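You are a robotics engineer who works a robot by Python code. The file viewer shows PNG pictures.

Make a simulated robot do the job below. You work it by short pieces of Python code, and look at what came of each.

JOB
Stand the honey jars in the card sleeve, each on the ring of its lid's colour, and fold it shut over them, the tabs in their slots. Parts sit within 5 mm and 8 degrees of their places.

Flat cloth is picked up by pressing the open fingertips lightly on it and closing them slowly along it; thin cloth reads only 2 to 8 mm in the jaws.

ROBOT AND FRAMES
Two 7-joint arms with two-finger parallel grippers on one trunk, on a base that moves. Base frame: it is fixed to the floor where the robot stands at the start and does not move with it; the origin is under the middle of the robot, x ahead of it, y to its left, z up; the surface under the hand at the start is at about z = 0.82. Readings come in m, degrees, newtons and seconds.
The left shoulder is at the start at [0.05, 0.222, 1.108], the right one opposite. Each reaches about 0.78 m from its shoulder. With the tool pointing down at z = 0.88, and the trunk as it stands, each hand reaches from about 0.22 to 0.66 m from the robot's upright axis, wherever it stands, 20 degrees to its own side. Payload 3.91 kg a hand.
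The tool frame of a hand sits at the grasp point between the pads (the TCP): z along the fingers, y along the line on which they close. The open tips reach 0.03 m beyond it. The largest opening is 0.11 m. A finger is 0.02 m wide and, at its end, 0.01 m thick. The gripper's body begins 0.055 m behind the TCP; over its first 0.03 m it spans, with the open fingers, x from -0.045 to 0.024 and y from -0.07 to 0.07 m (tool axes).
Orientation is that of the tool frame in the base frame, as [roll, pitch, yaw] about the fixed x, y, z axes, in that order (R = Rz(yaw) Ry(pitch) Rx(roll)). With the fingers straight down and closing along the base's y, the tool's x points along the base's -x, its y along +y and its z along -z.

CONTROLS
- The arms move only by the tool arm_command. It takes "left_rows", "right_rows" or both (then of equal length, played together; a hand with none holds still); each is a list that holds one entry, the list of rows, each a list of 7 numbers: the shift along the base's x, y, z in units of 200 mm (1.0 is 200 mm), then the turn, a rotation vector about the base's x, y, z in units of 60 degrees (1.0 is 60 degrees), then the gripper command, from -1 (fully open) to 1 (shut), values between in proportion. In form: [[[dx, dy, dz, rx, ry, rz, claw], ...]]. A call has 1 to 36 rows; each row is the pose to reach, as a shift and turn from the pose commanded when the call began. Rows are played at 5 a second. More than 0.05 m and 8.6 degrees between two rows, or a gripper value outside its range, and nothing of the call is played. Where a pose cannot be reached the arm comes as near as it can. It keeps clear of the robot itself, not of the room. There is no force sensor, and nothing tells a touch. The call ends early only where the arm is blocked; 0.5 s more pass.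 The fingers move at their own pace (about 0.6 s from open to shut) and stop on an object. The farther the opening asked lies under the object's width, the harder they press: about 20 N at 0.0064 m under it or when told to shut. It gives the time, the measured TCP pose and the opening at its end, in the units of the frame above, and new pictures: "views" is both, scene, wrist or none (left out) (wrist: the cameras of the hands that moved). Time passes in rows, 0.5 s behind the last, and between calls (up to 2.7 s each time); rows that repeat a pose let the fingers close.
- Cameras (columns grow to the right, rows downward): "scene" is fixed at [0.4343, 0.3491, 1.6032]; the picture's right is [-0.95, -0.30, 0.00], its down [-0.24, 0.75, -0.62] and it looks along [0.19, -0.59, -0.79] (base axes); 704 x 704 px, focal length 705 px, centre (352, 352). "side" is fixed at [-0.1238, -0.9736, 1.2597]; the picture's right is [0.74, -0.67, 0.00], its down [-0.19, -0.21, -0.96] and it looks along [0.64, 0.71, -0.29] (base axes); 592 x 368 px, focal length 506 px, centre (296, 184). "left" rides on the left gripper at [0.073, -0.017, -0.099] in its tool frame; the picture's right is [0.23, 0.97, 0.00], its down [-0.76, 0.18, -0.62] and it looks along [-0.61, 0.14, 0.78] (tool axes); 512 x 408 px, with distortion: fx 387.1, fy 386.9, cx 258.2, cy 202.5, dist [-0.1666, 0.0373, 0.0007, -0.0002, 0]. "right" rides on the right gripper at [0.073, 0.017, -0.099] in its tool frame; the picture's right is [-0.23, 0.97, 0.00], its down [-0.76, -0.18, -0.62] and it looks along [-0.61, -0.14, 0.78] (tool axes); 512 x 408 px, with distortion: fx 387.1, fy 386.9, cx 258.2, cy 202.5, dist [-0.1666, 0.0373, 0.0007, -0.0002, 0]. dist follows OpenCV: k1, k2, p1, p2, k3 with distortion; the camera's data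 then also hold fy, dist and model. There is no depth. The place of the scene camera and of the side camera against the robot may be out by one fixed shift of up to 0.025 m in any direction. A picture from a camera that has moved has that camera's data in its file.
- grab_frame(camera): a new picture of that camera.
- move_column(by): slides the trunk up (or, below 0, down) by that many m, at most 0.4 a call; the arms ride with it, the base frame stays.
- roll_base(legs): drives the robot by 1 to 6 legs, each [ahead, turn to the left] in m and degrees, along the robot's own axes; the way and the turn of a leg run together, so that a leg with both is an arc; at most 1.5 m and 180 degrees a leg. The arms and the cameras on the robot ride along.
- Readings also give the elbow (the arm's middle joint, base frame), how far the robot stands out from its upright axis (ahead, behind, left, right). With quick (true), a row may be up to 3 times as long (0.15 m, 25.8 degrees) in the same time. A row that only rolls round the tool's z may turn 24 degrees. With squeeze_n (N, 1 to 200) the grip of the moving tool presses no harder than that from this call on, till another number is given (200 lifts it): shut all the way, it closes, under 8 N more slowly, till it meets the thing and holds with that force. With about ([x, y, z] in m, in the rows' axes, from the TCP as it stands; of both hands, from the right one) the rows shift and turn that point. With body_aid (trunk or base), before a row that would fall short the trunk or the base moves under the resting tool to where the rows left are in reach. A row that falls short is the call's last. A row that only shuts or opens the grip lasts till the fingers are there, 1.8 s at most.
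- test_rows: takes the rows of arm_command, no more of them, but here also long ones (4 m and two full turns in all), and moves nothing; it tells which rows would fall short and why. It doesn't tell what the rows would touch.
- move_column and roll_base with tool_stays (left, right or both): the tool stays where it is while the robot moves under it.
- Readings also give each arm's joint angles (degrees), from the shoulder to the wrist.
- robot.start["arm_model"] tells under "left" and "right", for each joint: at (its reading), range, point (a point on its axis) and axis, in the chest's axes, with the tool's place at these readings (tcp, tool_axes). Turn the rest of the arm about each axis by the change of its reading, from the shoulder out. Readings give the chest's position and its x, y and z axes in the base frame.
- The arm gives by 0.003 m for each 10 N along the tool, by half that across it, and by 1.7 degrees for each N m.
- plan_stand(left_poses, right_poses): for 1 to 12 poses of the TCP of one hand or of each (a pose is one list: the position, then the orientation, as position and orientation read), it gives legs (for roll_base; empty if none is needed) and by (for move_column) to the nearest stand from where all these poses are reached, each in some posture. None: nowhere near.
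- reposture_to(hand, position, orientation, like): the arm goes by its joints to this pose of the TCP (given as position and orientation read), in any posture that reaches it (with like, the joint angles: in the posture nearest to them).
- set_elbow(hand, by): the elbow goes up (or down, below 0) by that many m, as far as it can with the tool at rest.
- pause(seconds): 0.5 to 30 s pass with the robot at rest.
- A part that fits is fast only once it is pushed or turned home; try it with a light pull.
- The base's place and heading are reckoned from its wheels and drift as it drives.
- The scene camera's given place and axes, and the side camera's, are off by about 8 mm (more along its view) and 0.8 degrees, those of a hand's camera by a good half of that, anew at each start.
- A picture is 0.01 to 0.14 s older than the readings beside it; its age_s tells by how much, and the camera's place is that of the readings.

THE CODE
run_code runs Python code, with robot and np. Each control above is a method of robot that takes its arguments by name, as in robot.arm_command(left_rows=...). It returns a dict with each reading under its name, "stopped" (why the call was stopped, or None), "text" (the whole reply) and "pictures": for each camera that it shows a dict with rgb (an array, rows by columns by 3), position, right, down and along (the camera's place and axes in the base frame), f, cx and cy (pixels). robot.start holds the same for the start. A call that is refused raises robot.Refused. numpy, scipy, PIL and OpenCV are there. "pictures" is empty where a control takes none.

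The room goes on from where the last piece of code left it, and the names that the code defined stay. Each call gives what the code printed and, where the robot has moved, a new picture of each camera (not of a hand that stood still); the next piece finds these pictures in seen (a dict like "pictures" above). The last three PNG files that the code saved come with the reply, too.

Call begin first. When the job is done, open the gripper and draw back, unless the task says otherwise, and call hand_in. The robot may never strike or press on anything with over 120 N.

Request:
begin()

```text
The code runs in /workdir/runs/start0.
t: 0.0
left_position: [0.4003, 0.0522, 1.0864]
left_orientation: [180.0, 0.0, 180.0]
left_gripper_width: 0.1101
left_joint angles: [105.4, 22.2, -77.1, 95.5, -73.3, 106.7, -102.6]
left_elbow: [0.3215, 0.3184, 1.1853]
right_position: [0.3767, -0.2749, 1.1]
right_orientation: [-180.0, 0.1, 179.9]
right_gripper_width: 0.1098
right_joint angles: [-21.2, 131.2, 37.6, 107.7, -51.1, 87.0, -142.2]
right_elbow: [0.1372, -0.4392, 1.2937]
trunk travel left (down, up): [-0.35, 0.132]
robot x, y, heading: [0.0011, 0.0038, -0.0]
stands out: [0.445, 0.293, 0.379, 0.513]
chest position: [0.0001, 0.0008, 1.1082]
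chest axes: [[1.0, 0.0, 0.0], [0.0, 1.0, 0.0], [0.0, 0.0, 1.0]]
at 0 s; pictures: scene, right, left, side
```

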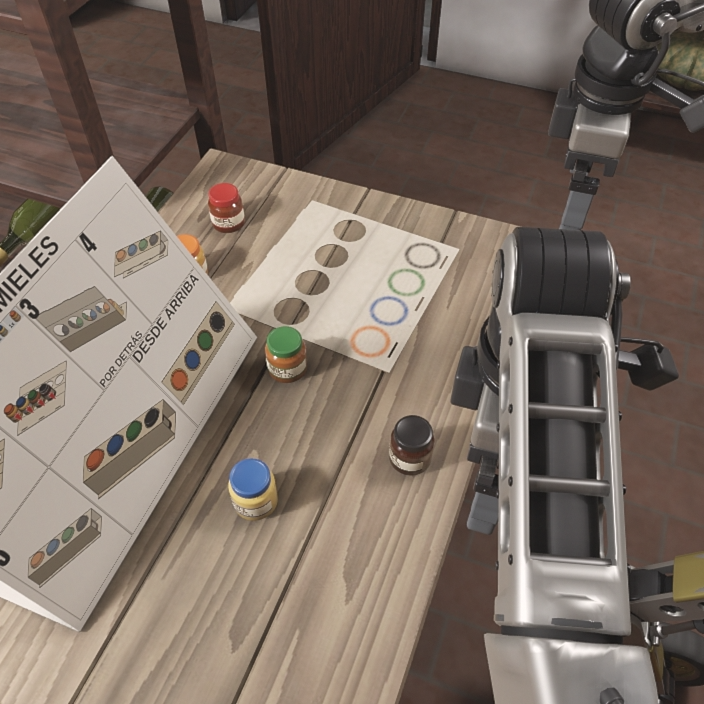

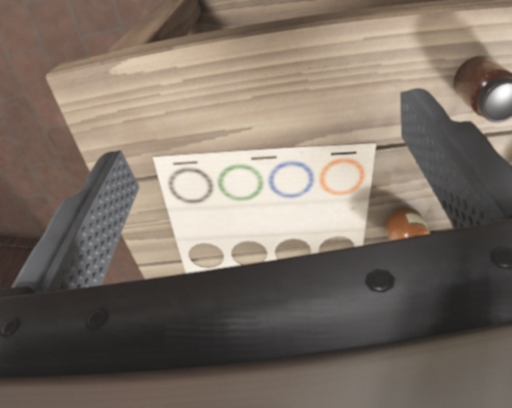

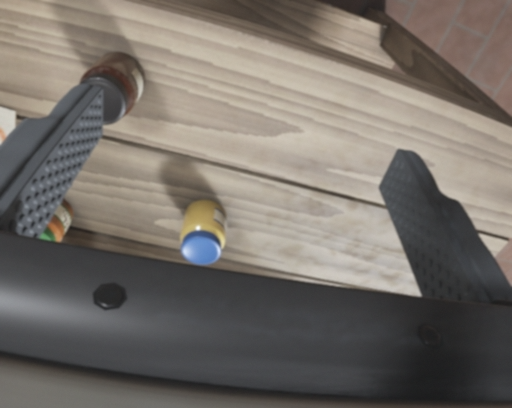

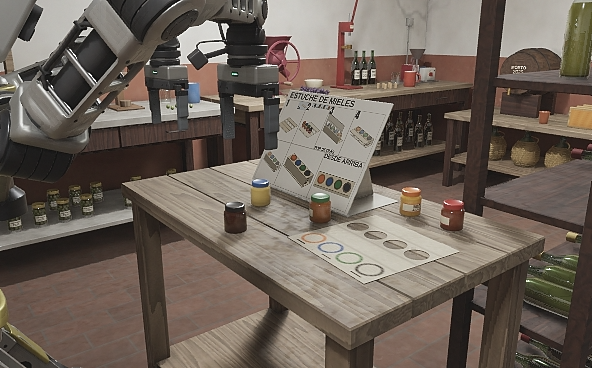

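```python
from PIL import Image
import cv2
s=robot.start
print(s.keys())
for k,v in s['pictures'].items():
    print(k,{a:b for a,b in v.items() if a!='rgb'})
print(s['arm_model'])
def crop(img,box,scale,name):
    im=Image.fromarray(img).crop(box)
    im=im.resize((int(im.width*scale),int(im.height*scale)),Image.LANCZOS)
    im.save(name)
crop(s['pictures']['scene']['rgb'],(0,140,280,640),3,'a.png')
crop(s['pictures']['scene']['rgb'],(180,160,480,420),4,'b.png')
crop(s['pictures']['side']['rgb'],(220,80,480,300),5,'c.png')
```

```text
dict_keys(['stopped', 'text', 't', 'left_position', 'left_orientation', 'left_gripper_width', 'left_joint angles', 'left_elbow', 'right_position', 'right_orientation', 'right_gripper_width', 'right_joint angles', 'right_elbow', 'trunk travel left (down, up)', 'robot x, y, heading', 'stands out', 'chest position', 'chest axes', 'pictures', 'arm_model'])
scene {'position': array([0.4343, 0.3491, 1.6032]), 'right': array([-0.9526, -0.3041,  0.    ]), 'down': array([-0.2391,  0.7488, -0.6181]), 'along': array([ 0.188 , -0.5888, -0.7861]), 'f': 705.1, 'cx': 352.0, 'cy': 352.0, 'age_s': 0.092}
right {'position': array([ 0.3031, -0.2551,  1.1992]), 'right': array([ 2.278e-01,  9.737e-01, -4.000e-04]), 'down': array([ 0.7607, -0.1778,  0.6242]), 'along': array([ 0.6078, -0.1426, -0.7812]), 'f': 387.1, 'cx': 258.2, 'cy': 202.5, 'fy': 386.9, 'dist': array([-0.1666,  0.0373,  0.0007, -0.0002,  0.    ]), 'model': 'radial', 'age_s': 0.016}
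left {'position': array([0.3264, 0.035 , 1.1852]), 'right': array([-2.271e-01,  9.739e-01, -8.000e-04]), 'down': array([0.7613, 0.1781, 0.6235]), 'along': array([ 0.6073,  0.141 , -0.7819]), 'f': 387.1, 'cx': 258.2, 'cy': 202.5, 'fy': 386.9, 'dist': array([-0.1666,  0.0373,  0.0007, -0.0002,  0.    ]), 'model': 'radial', 'age_s': 0.045}
side {'position': array([-0.1238, -0.9736,  1.2597]), 'right': array([ 0.7432, -0.6691,  0.    ]), 'down': array([-0.1926, -0.214 , -0.9577]), 'along': array([ 0.6407,  0.7117, -0.2879]), 'f': 505.5, 'cx': 296.0, 'cy': 184.0, 'age_s': 0.091}
{'left': {'at': [105.38, 22.17, -77.15, 95.51, -73.34, 106.66, -102.57], 'range': [[-66.0, 170.0], [-23.0, 147.0], [-147.0, 147.0], [2.0, 144.0], [-164.0, 164.0], [-115.0, 115.0], [-172.0, 172.0]], 'point': [[0.05, 0.1578, 0.0], [0.05, 0.2222, 0.0], [0.1297, 0.2559, 0.0219], [0.3216, 0.3165, 0.0794], [0.3592, 0.2361, 0.1113], [0.4, 0.053, 0.1675], [0.4, 0.0529, 0.1125]], 'axis': [[0.0, -1.0, 0.0], [-0.2653, 0.0, 0.9642], [-0.8929, -0.3773, -0.2457], [0.3396, -0.206, -0.9178], [-0.2085, 0.935, -0.287], [0.976, 0.2176, -0.0002], [0.0001, 0.0004, 1.0]], 'slides': [False, False, False, False, False, False, False], 'tcp': [0.4, 0.0529, -0.0225], 'tool_axes': [[-1.0, 0.0001, 0.0001], [0.0001, 1.0, -0.0004], [-0.0001, -0.0004, -1.0]]}, 'right': {'at': [-21.19, 131.18, 37.61, 107.68, -51.09, 87.04, -142.18], 'range': [[-66.0, 170.0], [-23.0, 147.0], [-147.0, 147.0], [2.0, 144.0], [-164.0, 164.0], [-115.0, 115.0], [-172.0, 172.0]], 'point': [[0.05, -0.1578, 0.0], [0.05, -0.2222, 0.0], [0.0712, -0.2894, 0.0548], [0.1389, -0.4382, 0.1856], [0.2217, -0.3937, 0.1934], [0.3763, -0.274, 0.1834], [0.3764, -0.274, 0.1284]], 'axis': [[0.0, -1.0, 0.0], [-0.9324, 0.0, 0.3614], [0.238, -0.7526, 0.614], [-0.3536, 0.5216, 0.7765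], [0.7896, 0.6115, -0.0512], [-0.6124, 0.7906, -0.001], [0.001, -0.0006, -1.0]], 'slides': [False, False, False, False, False, False, False], 'tcp': [0.3765, -0.2741, -0.0066], 'tool_axes': [[-1.0, 0.0011, -0.001], [0.0011, 1.0, -0.0006], [0.001, -0.0006, -1.0]]}}
at 0 s; pictures: a.png, b.png, c.png
```

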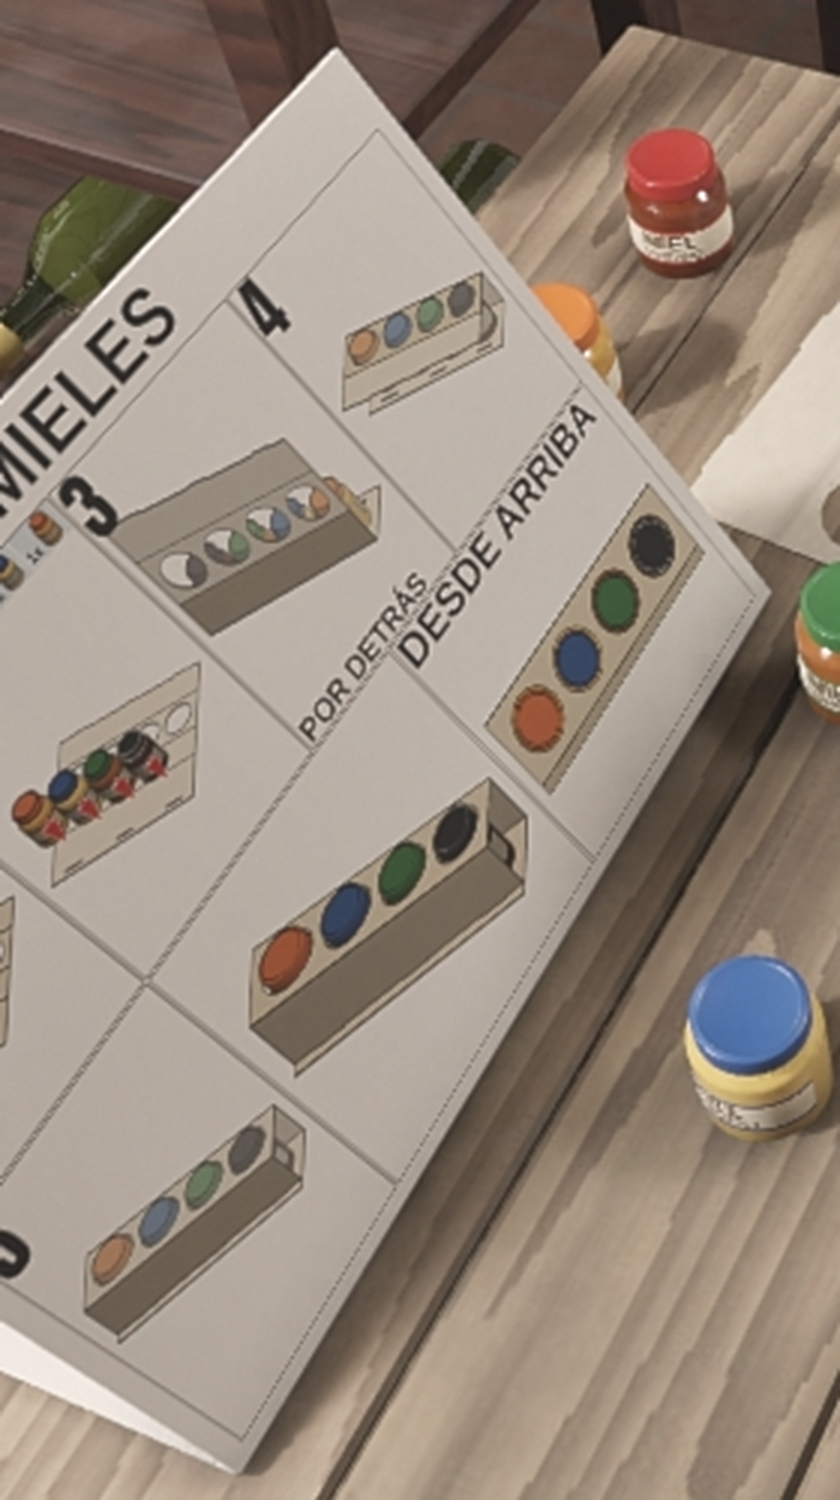

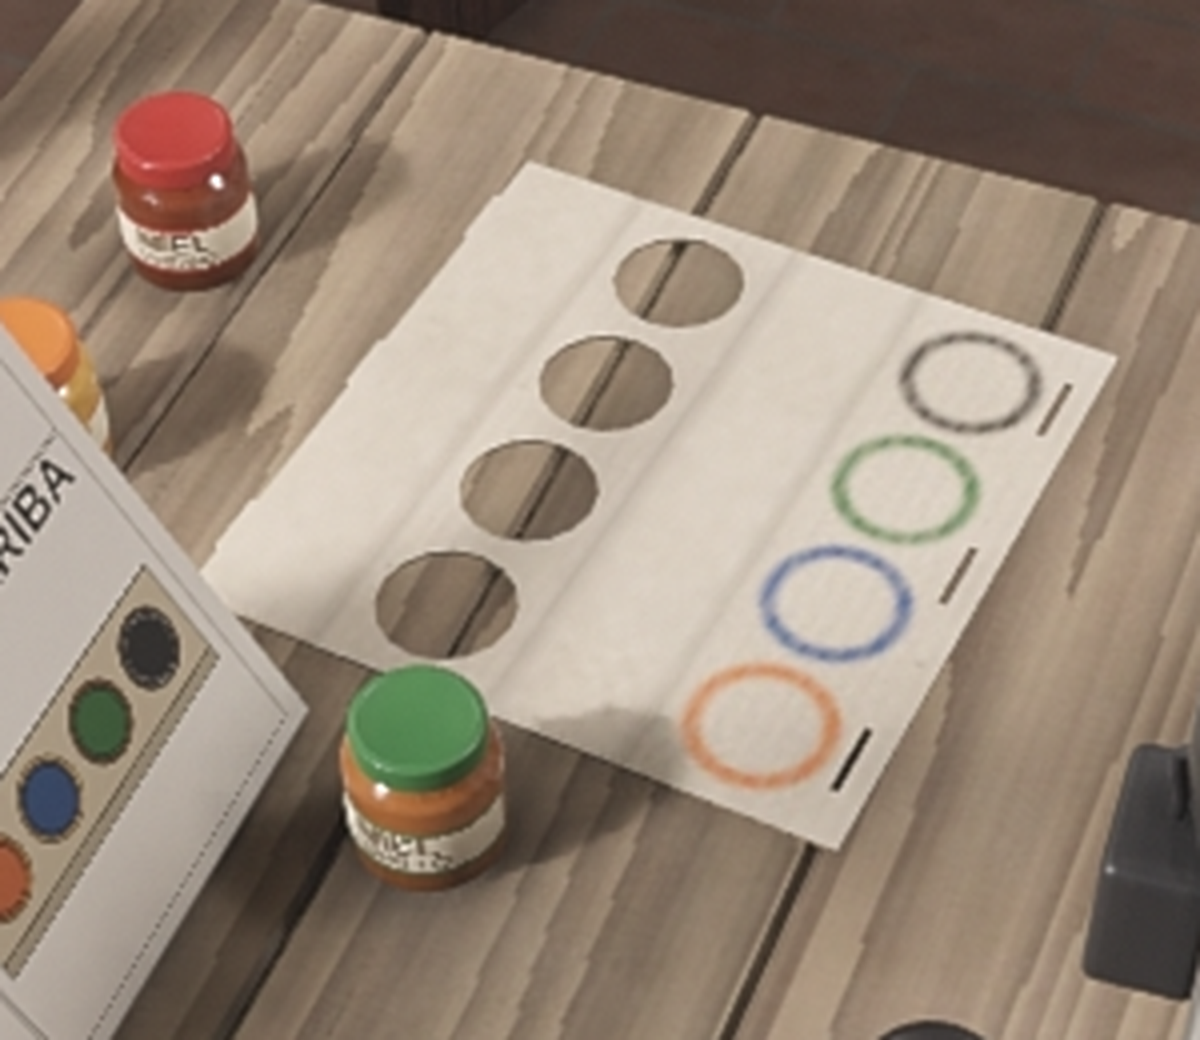

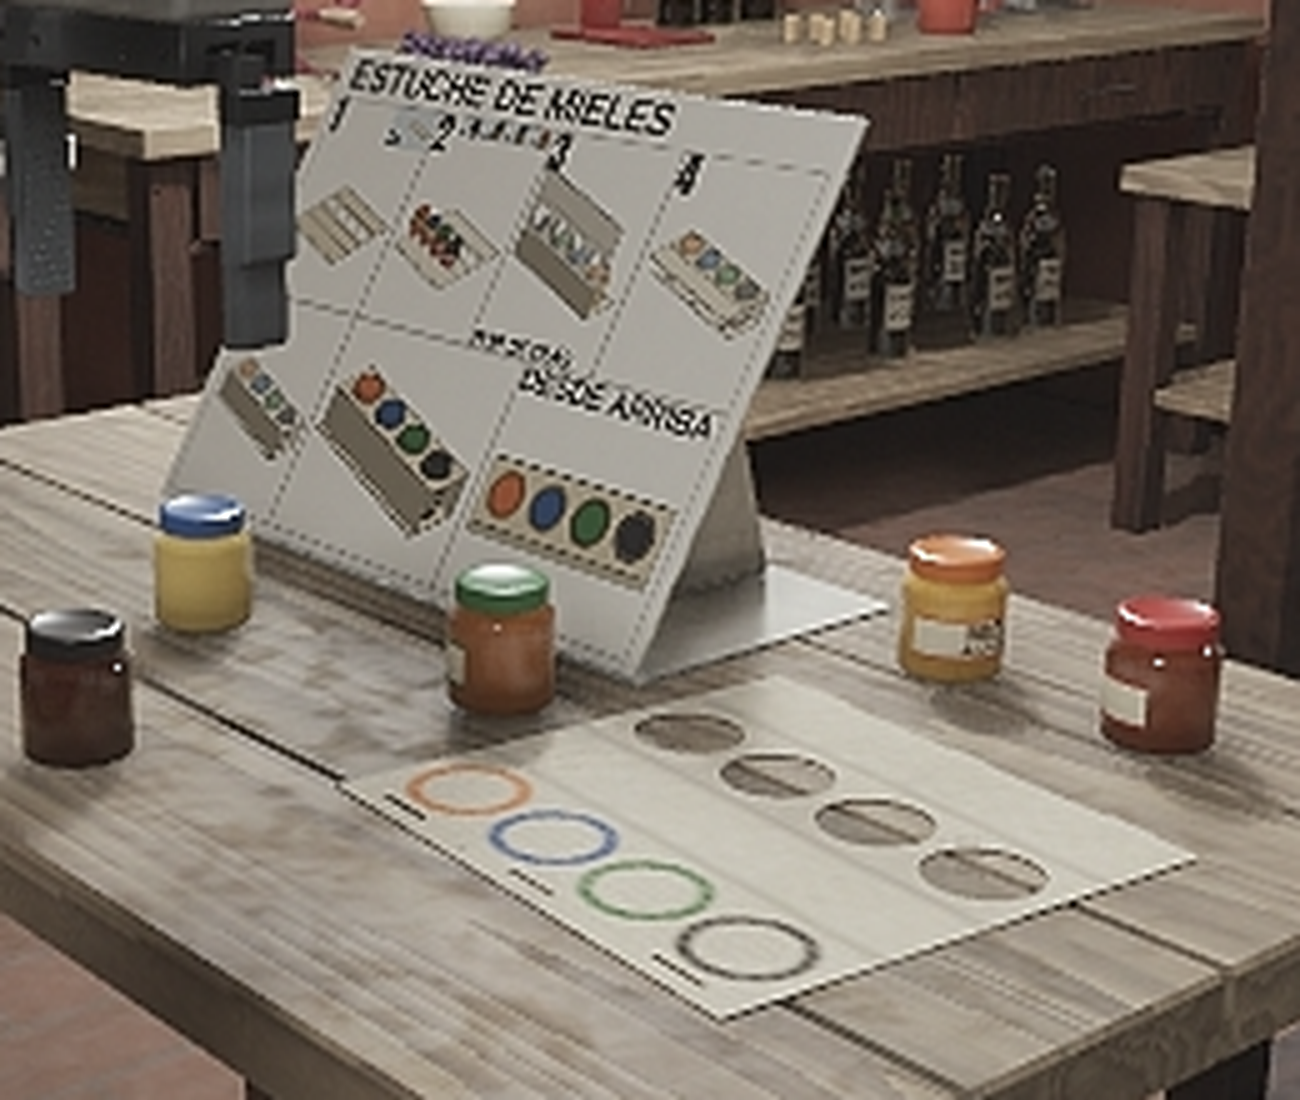

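```python
from scipy.spatial.transform import Rotation as Rot
def Kof(p):
    return np.array([[p['f'],0,p['cx']],[0,p.get('fy',p['f']),p['cy']],[0,0,1.]])
def Rof(p):
    return np.array([p['right'],p['down'],p['along']]).T
def ray(p,uv):
    d=np.array(p.get('dist',np.zeros(5)),float)
    pts=cv2.undistortPointsIter(np.array([[uv]],float),Kof(p),d,None,None,(cv2.TERM_CRITERIA_COUNT|cv2.TERM_CRITERIA_EPS,50,1e-9))[0,0]
    v=Rof(p)@np.array([pts[0],pts[1],1.])
    return np.array(p['position']),v/np.linalg.norm(v)
def onz(p,uv,z=0.82):
    o,v=ray(p,uv); return o+v*(z-o[2])/v[2]
def proj(p,X):
    X=np.atleast_2d(np.array(X,float))
    c=(X-np.array(p['position']))@Rof(p)
    d=np.array(p.get('dist',np.zeros(5)),float)
    uv,_=cv2.projectPoints(c,np.zeros(3),np.zeros(3),Kof(p),d)
    return uv[:,0,:]
def tri(obs):
    A=np.zeros((3,3));b=np.zeros(3)
    rs=[ray(p,uv) for p,uv in obs]
    for o,v in rs:
        M=np.eye(3)-np.outer(v,v);A+=M;b+=M@o
    X=np.linalg.solve(A,b)
    return X,[float(np.linalg.norm((np.eye(3)-np.outer(v,v))@(X-o))) for o,v in rs]
np.set_printoptions(precision=4,suppress=True,linewidth=160)
P0=s['pictures']
sc=P0['scene'];sd=P0['side'];rt=P0['right']
def b(u,v): return (180+u/4-0.5,160+v/4-0.5)
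def c(u,v): return (220+u/5-0.5,80+v/5-0.5)
pts={'cNL':(b(838,850),c(335,785),(376,143)),'cNR':(b(1116,357),c(722,1020),(153,157)),'cFR':(b(528,161),c(1198,857),None),
'orange':(b(762,725),c(468,790),(342,176)),'blue':(b(837,603),c(553,838),(291,179)),'green':(b(906,489),c(646,890),(241,182)),'black':(b(971,382),c(748,948),(190,185)),
'h1':(b(447,604),c(690,732),None),'h4':(b(679,283),c(983,873),None)}
for k,(a1,a2,a3) in pts.items():
    print(k,onz(sc,a1),onz(sd,a2),None if a3 is None else onz(rt,a3), tri([(sc,a1),(sd,a2)]+([(rt,a3)] if a3 else [])))
for k,(a1,a2) in {'green':(b(418,715),c(503,578)),'red':(b(174,130),c(1168,610)),'blue':((250,475),c(202,505)),'black':((412,432),c(75,622)),'orange':(b(28,335),c(958,547))}.items():
    print(k,tri([(sc,a1),(sd,a2)]))
for uv in [(212,149),(518,222),(400,703),(256,337),(80,630)]:
    print(uv,onz(sc,uv))
```

```text
cNL [ 0.5622 -0.2196  0.82  ] [ 0.5649 -0.1767  0.82  ] [ 0.5442 -0.1742  0.82  ] (array([ 0.5481, -0.191 ,  0.8354]), [0.017332263503577992, 0.0066772773572378544, 0.018675030266364075])
cNR [ 0.5234 -0.489   0.82  ] [ 0.5247 -0.4386  0.82  ] [ 0.5044 -0.4279  0.82  ] (array([ 0.5124, -0.4453,  0.832 ]), [0.022554628711115517, 0.004992460827987567, 0.022561625030903653])
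cFR [ 0.7875 -0.5306  0.82  ] [ 0.7829 -0.4779  0.82  ] None (array([ 0.7682, -0.4946,  0.8391]), [0.012062496334162828, 0.012062496334163095])
orange [ 0.6033 -0.2649  0.82  ] [ 0.6053 -0.2208  0.82  ] [ 0.5813 -0.2172  0.82  ] (array([ 0.5877, -0.2335,  0.834 ]), [0.01905734418704791, 0.006041283139447032, 0.020590517234841295])
blue [ 0.5937 -0.3291  0.82  ] [ 0.5958 -0.2831  0.82  ] [ 0.572  -0.2778  0.82  ] (array([ 0.579 , -0.2939,  0.8336]), [0.02002806917839281, 0.00589050670762682, 0.021330350200659494])
green [ 0.5844 -0.3932  0.82  ] [ 0.5867 -0.3448  0.82  ] [ 0.5626 -0.3373  0.82  ] (array([ 0.5706, -0.354 ,  0.8331]), [0.02131201852162871, 0.005659570563821711, 0.022433587526571104])
black [ 0.575  -0.4576  0.82  ] [ 0.5769 -0.4068  0.82  ] [ 0.5527 -0.3989  0.82  ] (array([ 0.5616, -0.4155,  0.8324]), [0.022130782635435865, 0.00451352161670157, 0.022567484256520894])
h1 [ 0.7311 -0.2847  0.82  ] [ 0.7324 -0.2403  0.82  ] None (array([ 0.7166, -0.2629,  0.8367]), [0.009071569444446613, 0.009071569444446587])
h4 [ 0.7029 -0.4774  0.82  ] [ 0.7025 -0.4269  0.82  ] None (array([ 0.6874, -0.4458,  0.8386]), [0.010707915690887002, 0.010707915690886772])
green (array([ 0.6868, -0.1689,  0.8947]), [0.008677820121086604, 0.008677820121086529])
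red (array([ 0.8786, -0.4058,  0.8978]), [0.010643409765374775, 0.010643409765374721])
blue (array([0.6547, 0.0237, 0.8928]), [0.005880025508614455, 0.005880025508614245])
black (array([ 0.4957, -0.0869,  0.8927]), [0.005541049553549167, 0.005541049553549124])
orange (array([ 0.8825, -0.2869,  0.8982]), [0.009258106817785133, 0.009258106817785227])
(212, 149) [ 1.0087 -0.6091  0.82  ]
(518, 222) [ 0.4434 -0.5813  0.82  ]
(400, 703) [0.4373 0.1796 0.82  ]
(256, 337) [ 0.7614 -0.2217  0.82  ]
(80, 630) [0.7851 0.215  0.82  ]
at 0 s; pictures: none, as the robot has not moved
```

```python
import time
st={'last':robot.start}
def Rrpy(rpy): return Rot.from_euler('xyz',rpy,degrees=True).as_matrix()
def rpyof(R): return Rot.from_matrix(R).as_euler('xyz',degrees=True)
def Rx(a): return Rot.from_euler('x',a,degrees=True).as_matrix()
def Ry(a): return Rot.from_euler('y',a,degrees=True).as_matrix()
def Rz(a): return Rot.from_euler('z',a,degrees=True).as_matrix()
RD=np.diag([-1.,1,-1])
cmd={}
grip={'left':-1.,'right':-1.}
def meas(h):
    r=st['last']; return np.array(r[h+'_position'],float),Rrpy(r[h+'_orientation'])
def sync(h=None):
    for k in ([h] if h else ['left','right']): cmd[k]=meas(k)
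sync()
def gw(w): return float(np.clip(1-2*w/0.11,-1,1))
def interp(p0,R0,p1,R1,n):
    rv=Rot.from_matrix(R1@R0.T).as_rotvec()
    return [(p0+(p1-p0)*t,Rot.from_rotvec(rv*t).as_matrix()@R0) for t in np.arange(1,n+1)/n]
def nsteps(p0,R0,p1,R1,dl,da):
    return max(1,int(np.ceil(np.linalg.norm(p1-p0)/dl-1e-9)),int(np.ceil(np.degrees(Rot.from_matrix(R1@R0.T).magnitude())/da-1e-9)))
def torows(h,poses,gs):
    p0,R0=cmd[h]
    return [[*map(float,(p-p0)/0.2),*map(float,np.degrees(Rot.from_matrix(R@R0.T).as_rotvec())/60),float(g)] for (p,R),g in zip(poses,gs)]
def show(r,hs=('left','right')):
    if r.get('stopped'): print('STOPPED',r['stopped'])
    for h in hs:
        print(h,r[h+'_position'],r[h+'_orientation'],'w',r[h+'_gripper_width'],'q',r[h+'_joint angles'],'err',(meas(h)[0]-cmd[h][0])*1000)
def play(paths,gs=None,views='none',quiet=False,**kw):
    # paths: {hand:[(p,R),...]}
    n=max(len(v) for v in paths.values())
    gs=gs or {}
    for h in paths:
        paths[h]=list(paths[h])+[paths[h][-1]]*(n-len(paths[h]))
        g=gs.get(h,grip[h])
        g=[g]*n if np.isscalar(g) else list(g)+[g[-1]]*(n-len(g))
        gs[h]=g
    i=0
    while i<n:
        j=min(n,i+36)
        a={h+'_rows':[torows(h,paths[h][i:j],gs[h][i:j])] for h in paths}
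        if j==n and views!='none': a['views']=views
        r=robot.arm_command(**a,**kw)
        st['last']=r
        for h in paths:
            cmd[h]=paths[h][j-1]; grip[h]=gs[h][j-1]
        if r.get('stopped'):
            print(r['text'])
            for h in paths: sync(h)
            break
        i=j
    if not quiet: show(r,list(paths))
    return r
def path(h,wps,dl=0.035,da=7.):
    p0,R0=cmd[h]; out=[]
    for p,R in wps:
        p=p0 if p is None else np.array(p,float); R=R0 if R is None else R
        out+=interp(p0,R0,p,R,nsteps(p0,R0,p,R,dl,da)); p0,R0=p,R
    return out
def go(h,p=None,R=None,g=None,dl=0.035,da=7.,hold=0,**kw):
    P=path(h,[(p,R)],dl,da); P+=[P[-1]]*hold
    return play({h:P},None if g is None else {h:g},**kw)
def test(h,wps):
    poses=[(np.array(p,float),R) for p,R in wps]
    r=robot.test_rows(**{h+'_rows':[torows(h,poses,[grip[h]]*len(poses))]})
    print(r['text']); return r
def grab(c):
    r=robot.grab_frame(camera=c); return r['pictures'][c]
def save(p,name,scale=2,box=None,rot=False):
    im=Image.fromarray(p['rgb'] if isinstance(p,dict) else p)
    if box: im=im.crop(box)
    im=im.resize((int(im.width*scale),int(im.height*scale)),Image.BICUBIC)
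    if rot: im=im.rotate(180)
    im.save(name)
test('left',[((0.52,0.08,1.12),Ry(-40)@RD)])
r=go('left',(0.52,0.08,1.12),Ry(-40)@RD)
print(r['text'])
L1=grab('left'); save(L1,'a.png',2.5,rot=True)
```

```text
every row is in reach
left [0.5187, 0.0829, 1.1196] [-180.0, 40.0, 179.9] w 0.1101 q [111.3, 28.9, -86.2, 100.5, -107.1, 87.6, -108.6] err [-1.3  2.9 -0.4]
t: 1.7
left_position: [0.5187, 0.0829, 1.1196]
left_orientation: [-180.0, 40.0, 179.9]
left_gripper_width: 0.1101
left_joint angles: [111.3, 28.9, -86.2, 100.5, -107.1, 87.6, -108.6]
left_elbow: [0.302, 0.3487, 1.2091]
right_position: [0.3767, -0.2749, 1.1]
right_orientation: [-180.0, 0.1, 179.9]
right_gripper_width: 0.1098
right_joint angles: [-21.2, 131.2, 37.6, 107.7, -51.1, 87.0, -142.2]
right_elbow: [0.1372, -0.4392, 1.2937]
left joints allow a turn about the tool's z of: [60.0, -290.0]
trunk travel left (down, up): [-0.35, 0.132]
robot x, y, heading: [0.0011, 0.0038, -0.0]
stands out: [0.546, 0.293, 0.407, 0.513]
chest position: [-0.0, 0.0008, 1.1083]
chest axes: [[1.0, 0.0, 0.0001], [0.0, 1.0, 0.0], [-0.0001, 0.0, 1.0]]
at 2 s; pictures: scene, left, side, a.png
```

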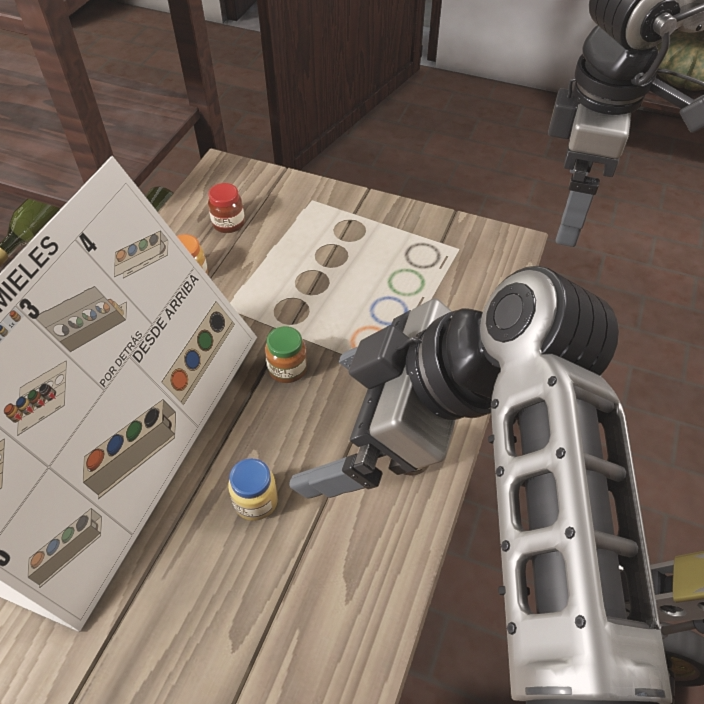

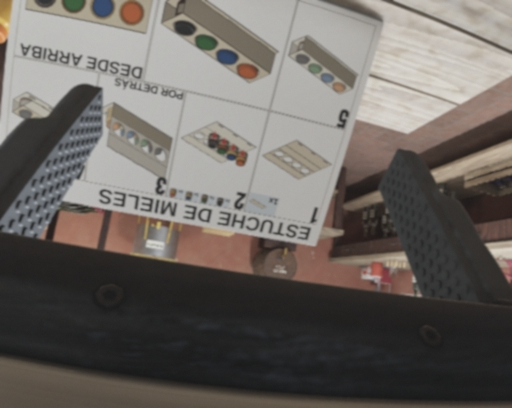

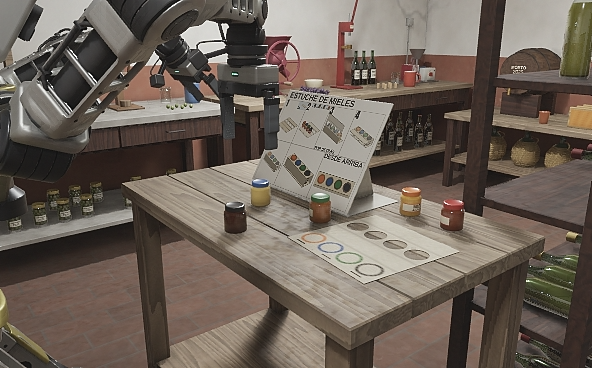

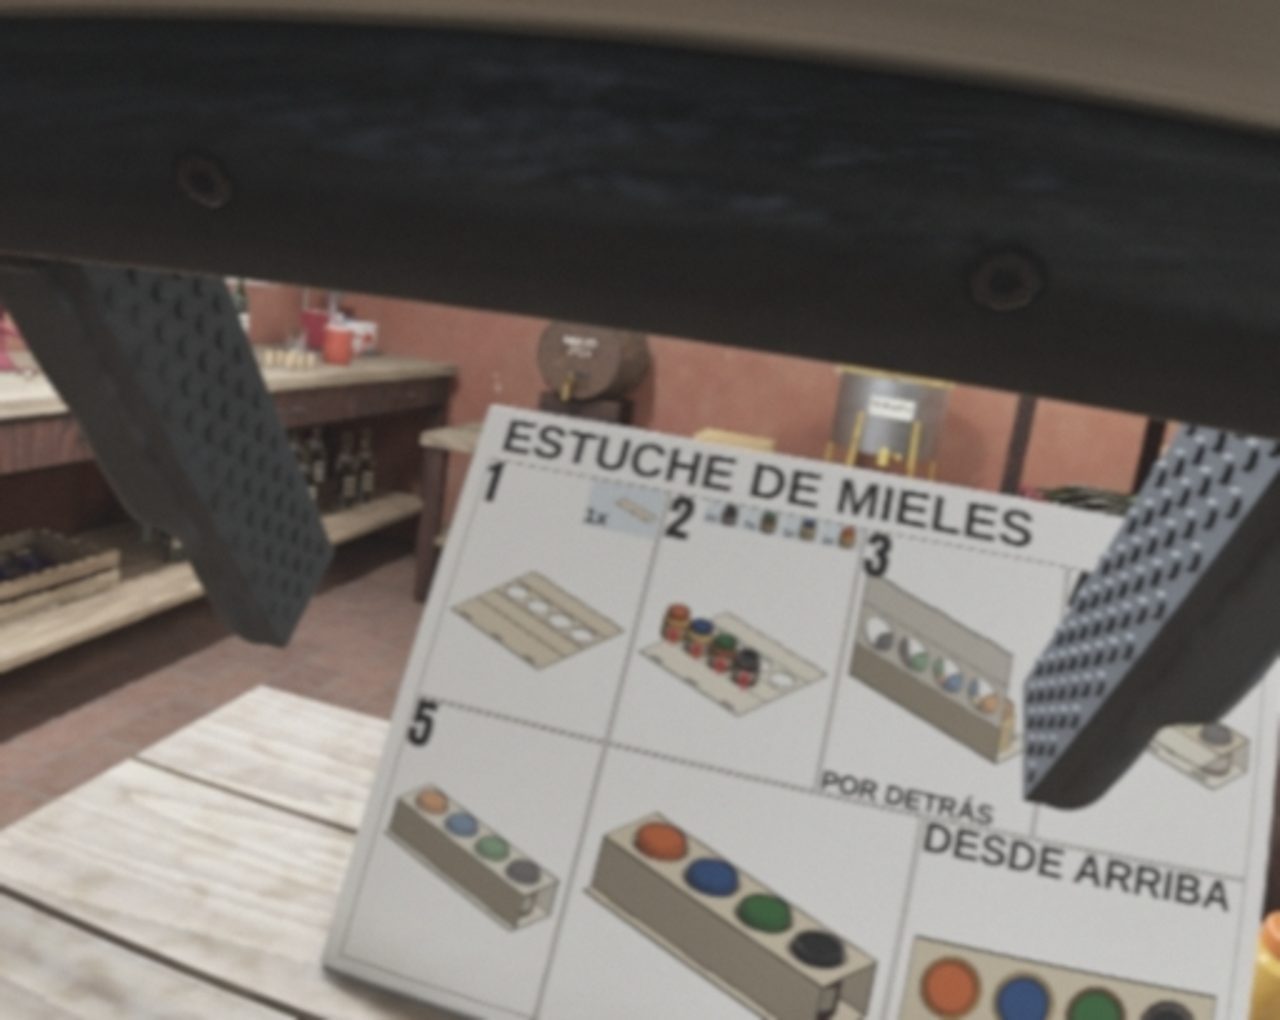

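```python
r=go('left',(0.38,0.2,1.1),RD)
V=[]
def look(h,p,R,name=None,scale=2,**kw):
    r=go(h,p,R,hold=1,**kw)
    pic=grab(h); pic['tcp']=meas(h); pic['hand']=h; pic['cmd']=cmd[h]; pic['base']=st['last']['robot x, y, heading']
    V.append(pic)
    if name: save(pic,name,scale)
    print('view',len(V)-1)
    return pic
test('right',[((0.56,-0.30,1.02),Ry(5)@RD),((0.62,-0.33,0.98),Ry(10)@RD)])
look('right',(0.56,-0.30,1.02),Ry(5)@RD,'a.png')
look('right',(0.60,-0.30,0.95),Ry(0)@RD,'b.png')
```

```text
left [0.3804, 0.2022, 1.1011] [179.8, 0.2, 179.8] w 0.1101 q [116.3, 49.6, -86.4, 107.8, -66.0, 106.7, -117.9] err [0.4 2.2 1.1]
right hand would fall short: row 2 (row 2: joint 1, 2 at its end (1 is at the shoulder); short by 0.08 m and 6.0 degrees; no clear posture reaches the last pose from here; it does with the base 0.1 m ahead and 0.0 to the left; it does with the tool turned by [0.0, -30.0, 0.0] degrees about the base axes; with body_aid the robot looks for a place from which the rows are in reach)
right [0.5541, -0.2992, 1.0253] [179.8, -4.6, -179.9] w 0.1098 q [-65.9, 146.8, 62.9, 55.8, -64.5, 95.1, -162.1] err [-5.9  0.8  5.3]
view 0
right [0.5582, -0.2993, 1.0167] [-179.7, -4.0, 180.0] w 0.1098 q [-66.6, 146.7, 62.3, 56.1, -65.0, 93.3, -162.0] err [-41.8   0.7  66.7]
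view 1
at 6 s; pictures: scene, right, left, side, a.png, b.png
```

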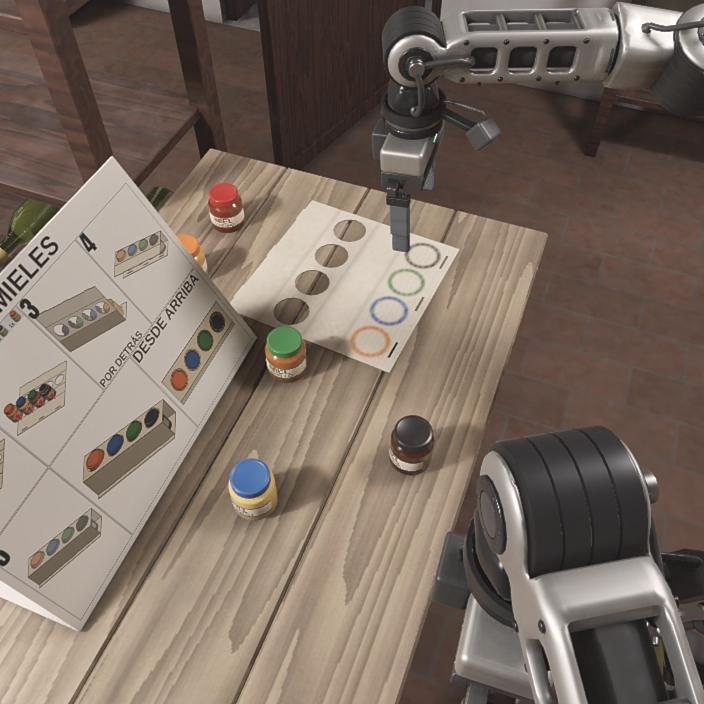

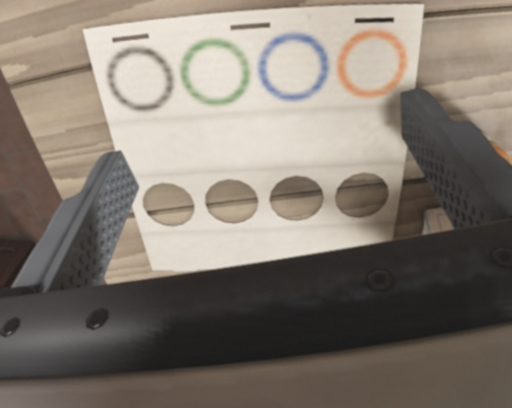

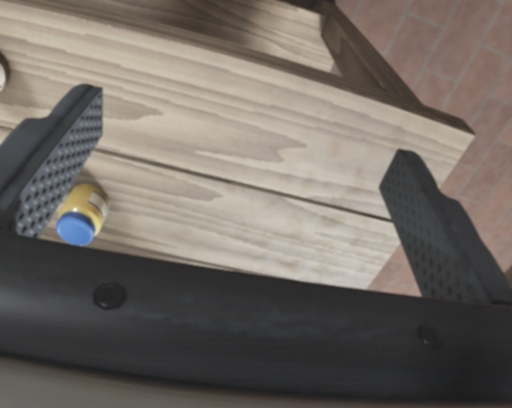

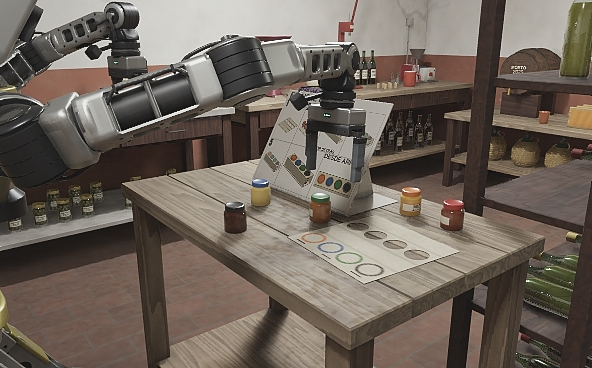

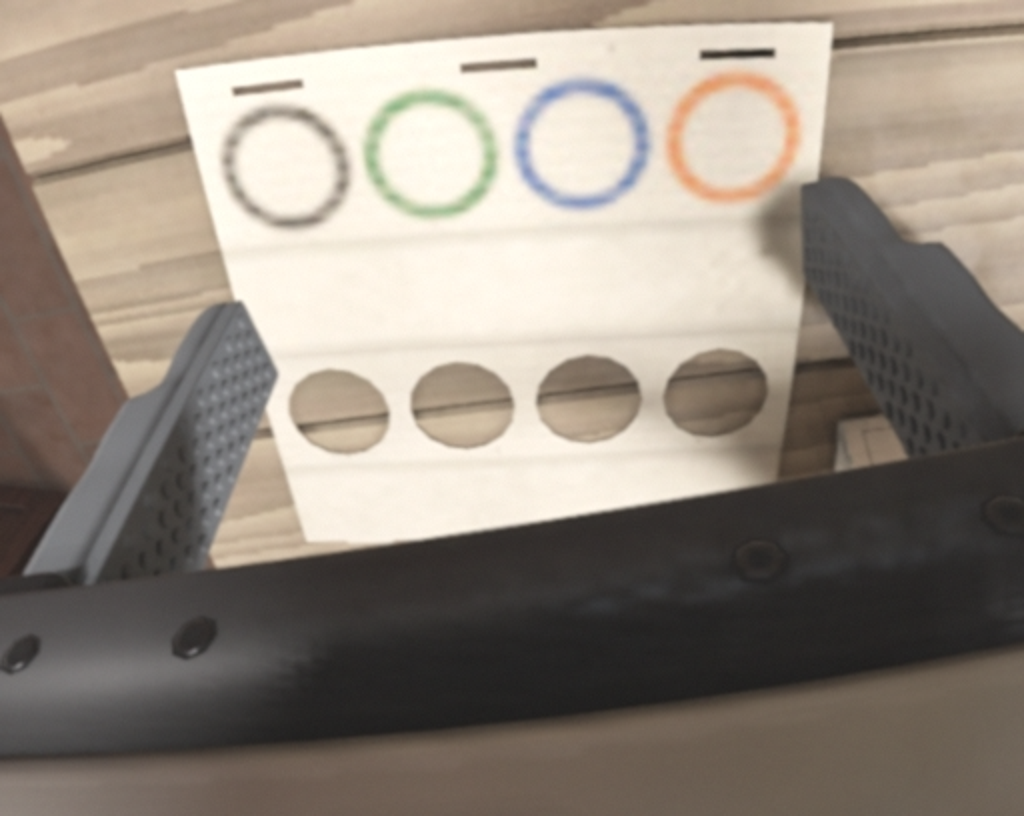

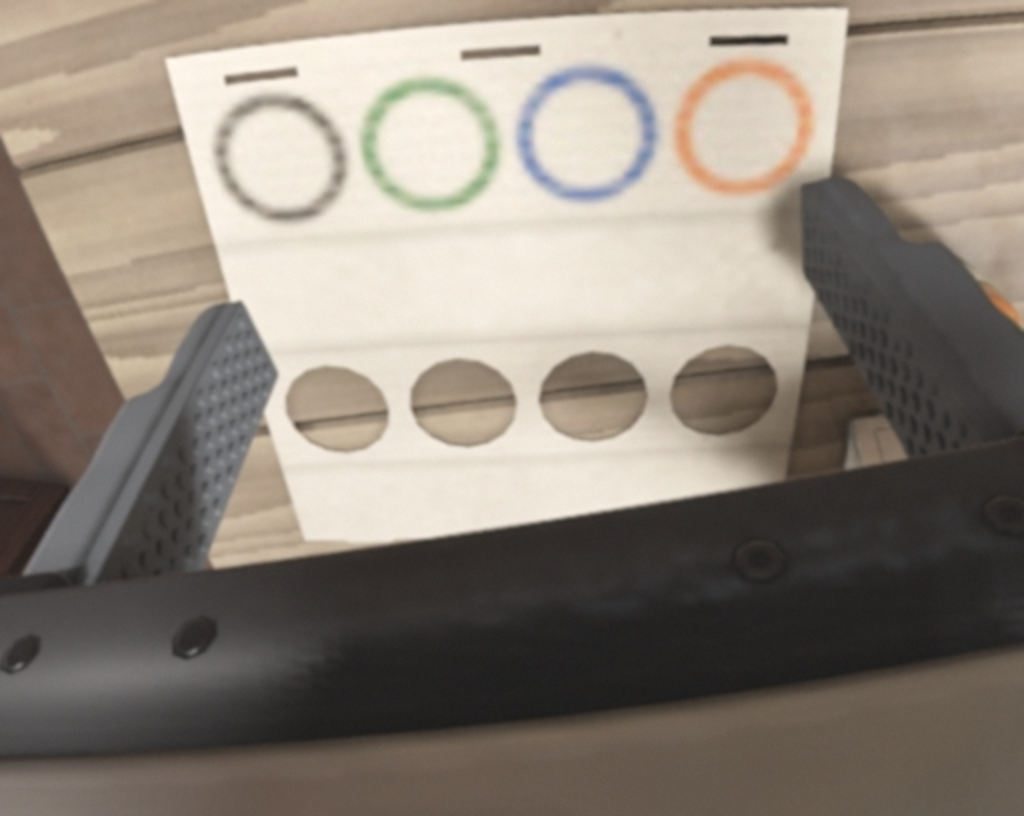

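```python
print(st['last']['text']); print([k for k in st['last']])
sync()
AM=robot.start['arm_model']
def fk(h,q,allpts=False):
    m=AM[h]; R=np.eye(3); t=np.zeros(3); pts=[];axs=[]
    for i in range(7):
        a=np.array(m['axis'][i]);a=a/np.linalg.norm(a); p=np.array(m['point'][i])
        pts.append(R@p+t);axs.append(R@a)
        Ri=Rot.from_rotvec(a*np.radians(q[i]-m['at'][i])).as_matrix()
        t=R@(p-Ri@p)+t; R=R@Ri
    P=R@np.array(m['tcp'])+t; Rt=R@np.array(m['tool_axes']).T
    return (P,Rt,np.array(pts),np.array(axs)) if allpts else (P,Rt)
def chest():
    r=st['last']; return np.array(r['chest position']),np.array(r['chest axes']).T
for h in ['left','right']:
    P,R=fk(h,st['last'][h+'_joint angles']); c0,Rc=chest()
    print(h,Rc@P+c0,rpyof(Rc@R),meas(h)[0],st['last'][h+'_orientation'])
    print(fk(h,[0]*7,True))
```

```text
t: 5.7
left_position: [0.3808, 0.2022, 1.1008]
left_orientation: [-179.9, 0.2, 179.9]
left_gripper_width: 0.1101
left_joint angles: [116.2, 49.6, -86.3, 107.5, -65.8, 106.7, -118.0]
left_elbow: [0.2339, 0.4354, 1.2012]
right_position: [0.5582, -0.2993, 1.0167]
right_orientation: [-179.7, -4.0, 180.0]
right_gripper_width: 0.1098
right_joint angles: [-66.6, 146.7, 62.3, 56.1, -65.0, 93.3, -162.0]
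right_elbow: [0.2905, -0.371, 1.2008]
right hand out of reach, approached as far as the arm can: row 1 (row 1: joint 1, 2 at its end (1 is at the shoulder); short by 0.017 m and 1.0 degrees)
right joints allow a turn about the tool's z of: [330.0, -10.0]
trunk travel left (down, up): [-0.35, 0.132]
robot x, y, heading: [0.0011, 0.0038, -0.0]
stands out: [0.616, 0.293, 0.498, 0.439]
chest position: [-0.0, 0.0007, 1.1061]
chest axes: [[1.0, 0.0, 0.0], [0.0, 1.0, 0.0001], [0.0, -0.0001, 1.0]]
['stopped', 'text', 't', 'left_position', 'left_orientation', 'left_gripper_width', 'left_joint angles', 'left_elbow', 'right_position', 'right_orientation', 'right_gripper_width', 'right_joint angles', 'right_elbow', 'right hand out of reach, approached as far as the arm can', "right joints allow a turn about the tool's z of", 'trunk travel left (down, up)', 'robot x, y, heading', 'stands out', 'chest position', 'chest axes', 'pictures']
left [0.3802 0.2032 1.1003] [-179.8725   -0.0127  179.888 ] [0.3808 0.2022 1.1008] [-179.9, 0.2, 179.9]
(array([ 0.0499,  0.2223, -0.7756]), array([[-1.    , -0.0001,  0.0001],
       [-0.0001,  1.    , -0.0001],
       [-0.0001, -0.0001, -1.    ]]), array([[ 0.05  ,  0.1578,  0.    ],
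       [ 0.05  ,  0.2222,  0.    ],
       [ 0.05  ,  0.2222, -0.0893],
       [ 0.07  ,  0.2223, -0.2976],
       [ 0.05  ,  0.2222, -0.3898],
       [ 0.05  ,  0.2223, -0.5856],
       [ 0.0499,  0.2223, -0.6406]]), array([[ 0.    , -1.    ,  0.    ],
       [ 1.    ,  0.    ,  0.0001],
       [-0.0001,  0.0001,  1.    ],
       [ 0.    , -1.    ,  0.0001],
       [-0.0002,  0.0001,  1.    ],
       [ 0.0001, -1.    ,  0.0001],
       [-0.0001,  0.0001,  1.    ]]))
right [ 0.5575 -0.2993  1.0163] [-179.8362   -3.9388  179.965 ] [ 0.5582 -0.2993  1.0167] [-179.7, -4.0, 180.0]
(array([ 0.05  , -0.2222, -0.7756]), array([[-1.    ,  0.0001,  0.0001],
       [ 0.0001,  1.    ,  0.    ],
       [-0.0001,  0.    , -1.    ]]), array([[ 0.05  , -0.1578,  0.    ],
       [ 0.05  , -0.2222,  0.    ],
       [ 0.05  , -0.2222, -0.0893],
       [ 0.07  , -0.2222, -0.2977],
       [ 0.0501, -0.2222, -0.3899],
       [ 0.05  , -0.2222, -0.5856],
       [ 0.05  , -0.2222, -0.6406]]), array([[ 0.    , -1.    ,  0.    ],
       [-1.    ,  0.    , -0.0001],
       [ 0.0001, -0.0001, -1.    ],
       [-0.    , -1.    ,  0.    ],
       [ 0.0001, -0.    , -1.    ],
       [-0.    , -1.    ,  0.0001],
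       [ 0.0001,  0.    , -1.    ]]))
at 6 s; pictures: none, as the robot has not moved
```

```python
def rectify(p,O,ex,ey,xr,yr,res=0.0004,name=None,grid=None):
    xs=np.arange(xr[0],xr[1],res);ys=np.arange(yr[0],yr[1],res)
    X,Y=np.meshgrid(xs,ys)
    W=np.array(O)+X.reshape(-1,1)*np.array(ex)+Y.reshape(-1,1)*np.array(ey)
    c=(W-np.array(p['position']))@Rof(p)
    x=c[:,0]/c[:,2];y=c[:,1]/c[:,2];r2=x*x+y*y
    k1,k2,p1,p2,k3=p.get('dist',np.zeros(5))
    f=1+k1*r2+k2*r2*r2
    xd=x*f+2*p1*x*y+p2*(r2+2*x*x);yd=y*f+p1*(r2+2*y*y)+2*p2*x*y
    u=p['f']*xd+p['cx'];v=p.get('fy',p['f'])*yd+p['cy']
    u[c[:,2]<0]=-1
    im=cv2.remap(p['rgb'],u.reshape(X.shape).astype(np.float32),v.reshape(X.shape).astype(np.float32),cv2.INTER_CUBIC)
    if grid:
        im=im.copy()
        for gx in np.arange(np.ceil(xr[0]/grid),xr[1]/grid):
            i=int(round((gx*grid-xr[0])/res)); cv2.line(im,(i,0),(i,12),(255,0,0),1); cv2.putText(im,'%d'%round(gx*grid*1000),(i+2,22),0,0.4,(255,0,0),1)
        for gy in np.arange(np.ceil(yr[0]/grid),yr[1]/grid):
            i=int(round((gy*grid-yr[0])/res)); cv2.line(im,(0,i),(12,i),(255,0,0),1); cv2.putText(im,'%d'%round(gy*grid*1000),(14,i+4),0,0.4,(255,0,0),1)
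    if name: Image.fromarray(im).save(name)
    return im
rectify(V[1],(0,0,0.82),(0,1,0),(1,0,0),(-0.52,-0.12),(0.47,0.87),name='a.png',grid=0.02)
rectify(sc,(0,0,0.82),(0,1,0),(1,0,0),(-0.57,-0.17),(0.49,0.89),name='b.png',grid=0.02)
from scipy.optimize import least_squares
LIM=np.array(AM['left']['range'])
def ik(h,P,R,q0,c0=None,Rc=None,w=0.0005,margin=3):
    if c0 is None: c0,Rc=chest()
    Pc=Rc.T@(np.array(P)-c0);Rl=Rc.T@R
    q0=np.clip(np.array(q0,float),LIM[:,0]+margin+.01,LIM[:,1]-margin-.01)
    def f(q):
        p,r=fk(h,q)
        return np.r_[(p-Pc)*10,Rot.from_matrix(r@Rl.T).as_rotvec()*2,(q-q0)*w*0.02]
    s_=least_squares(f,q0,bounds=(LIM[:,0]+margin,LIM[:,1]-margin),x_scale=30,max_nfev=60)
    e=f(s_.x); return s_.x,np.linalg.norm(e[:3])/10,np.degrees(np.linalg.norm(e[3:6])/2)
print(ik('right',(0.45,-0.3,1.05),RD,[100,45,-80,100,-66,100,-110]))
print(ik('right',(0.45,-0.3,1.05),RD,[70,45,-60,100,-66,100,-110]))
```

```text
(array([ 104.7733,   56.4562,  -84.8898,   93.9034,  -80.3315,  106.7185, -140.7662]), np.float64(4.3508290972549994e-07), np.float64(0.00010038861560169024))
(array([  95.7256,   55.4351,  -72.3979,   93.9009,  -84.9083,  111.9999, -140.0423]), np.float64(1.3364581207152056e-08), np.float64(5.374746526784061e-06))
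at 6 s; pictures: a.png, b.png
```

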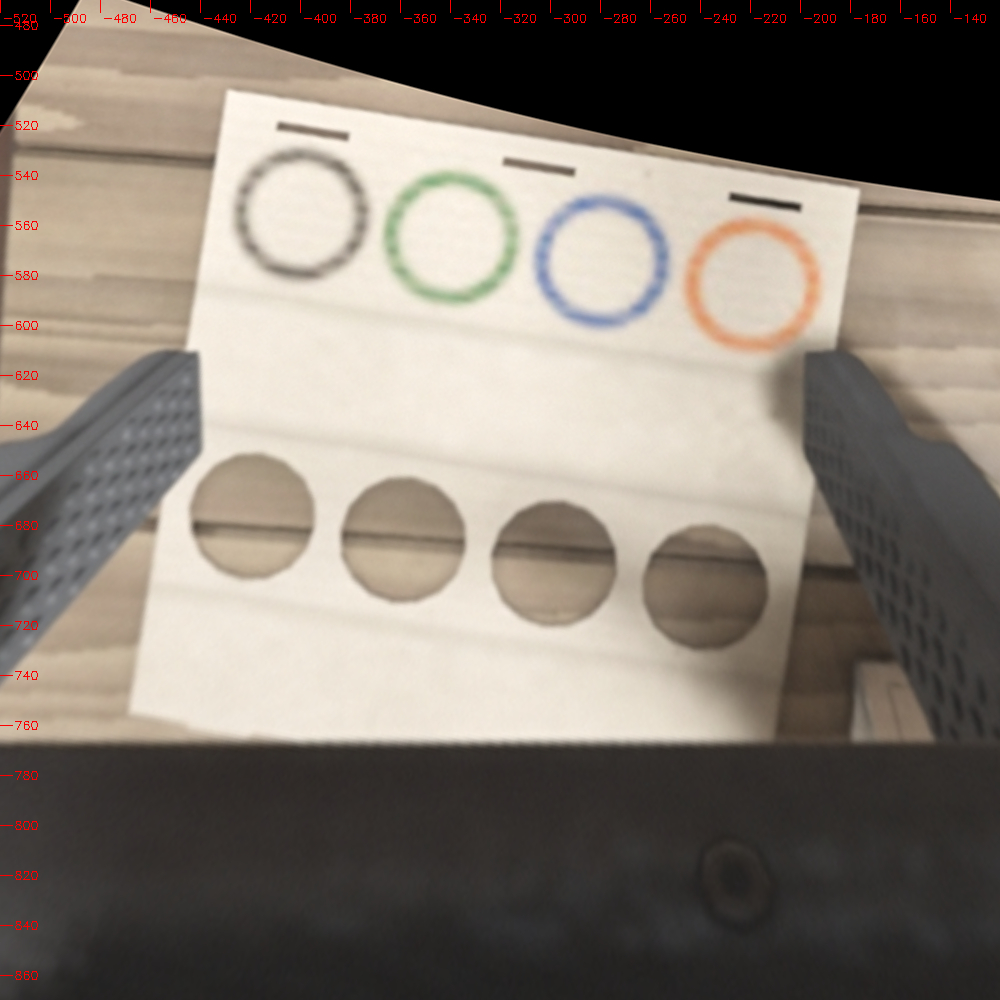

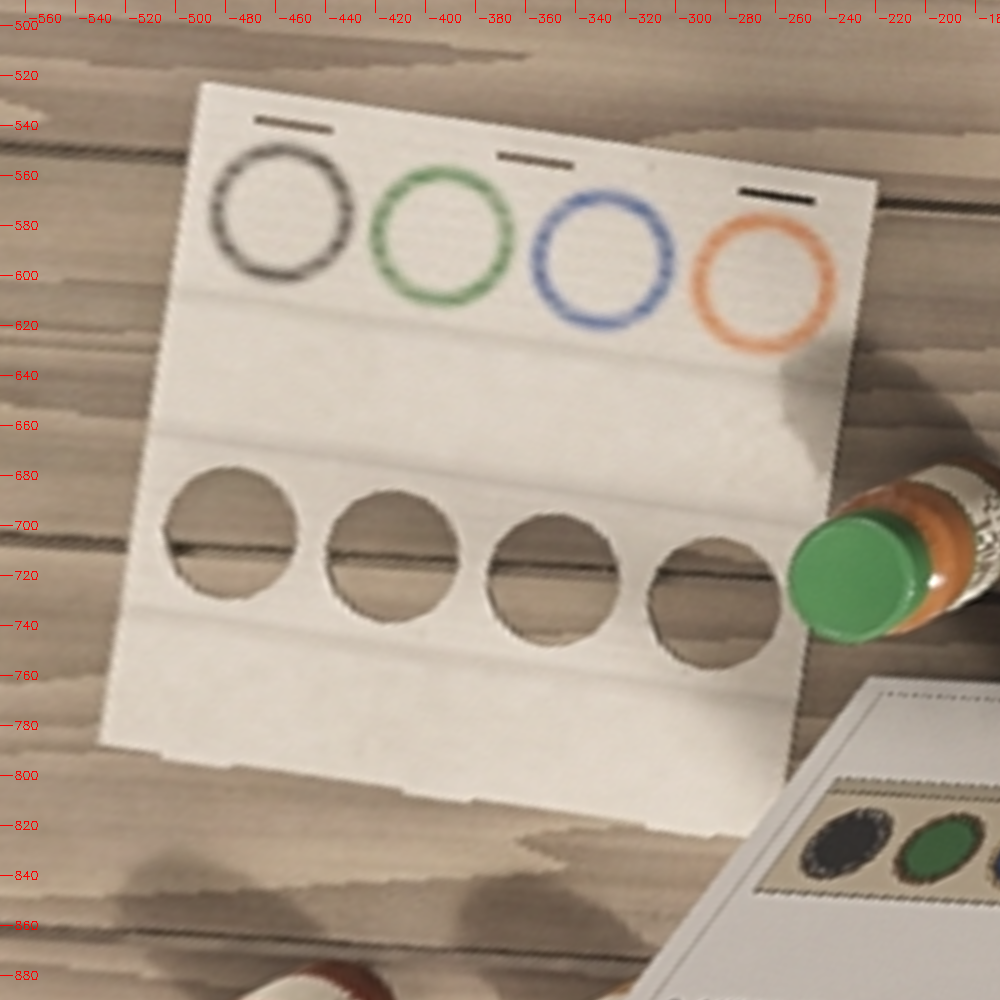

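```python
S=seen['scene']
for n,uv in {'cab1':(282,170),'cab2':(420,68),'wall1':(437,65),'wall2':(570,90),'bench':(592,155),'post':(222,150),'lp':(105,165)}.items():
    print(n,onz(S,uv,0))
for n,uv in {'tNR':(546,232),'tFR':(212,149)}.items(): print(n,onz(S,uv,0.835))
for n,uv in {'tNR':(350,330),'tFR':(545,237),'tNL':(121,184)}.items(): print(n,onz(sd,uv,0.82))
for n,uv in {'post':(458,368),'post2':(460,366)}.items(): print(n,onz(sd,uv,0.0))
print(tri([(S,(200,60)),(sd,(476,200))]))
save(S,'a.png',2,box=(0,0,704,300))
save(sd,'b.png',2)
```

```text
cab1 [ 1.3152 -1.5748  0.    ]
cab2 [ 1.0087 -2.396   0.    ]
wall1 [ 0.9457 -2.4411  0.    ]
wall2 [ 0.3834 -2.4199  0.    ]
bench [ 0.2528 -2.0071  0.    ]
post [ 1.5718 -1.618   0.    ]
lp [ 1.942  -1.4053  0.    ]
tNR [ 0.3966 -0.5534  0.835 ]
tFR [ 0.9977 -0.5907  0.835 ]
tNR [ 0.3938 -0.5231  0.82  ]
tFR [ 0.9934 -0.5663  0.82  ]
tNL [0.4618 0.4671 0.82  ]
post [ 1.4768 -0.1436  0.    ]
post2 [ 1.4938 -0.1422  0.    ]
(array([ 0.9028, -0.4849,  0.9837]), [0.08651751760306088, 0.08651751760306074])
at 6 s; pictures: a.png, b.png
```

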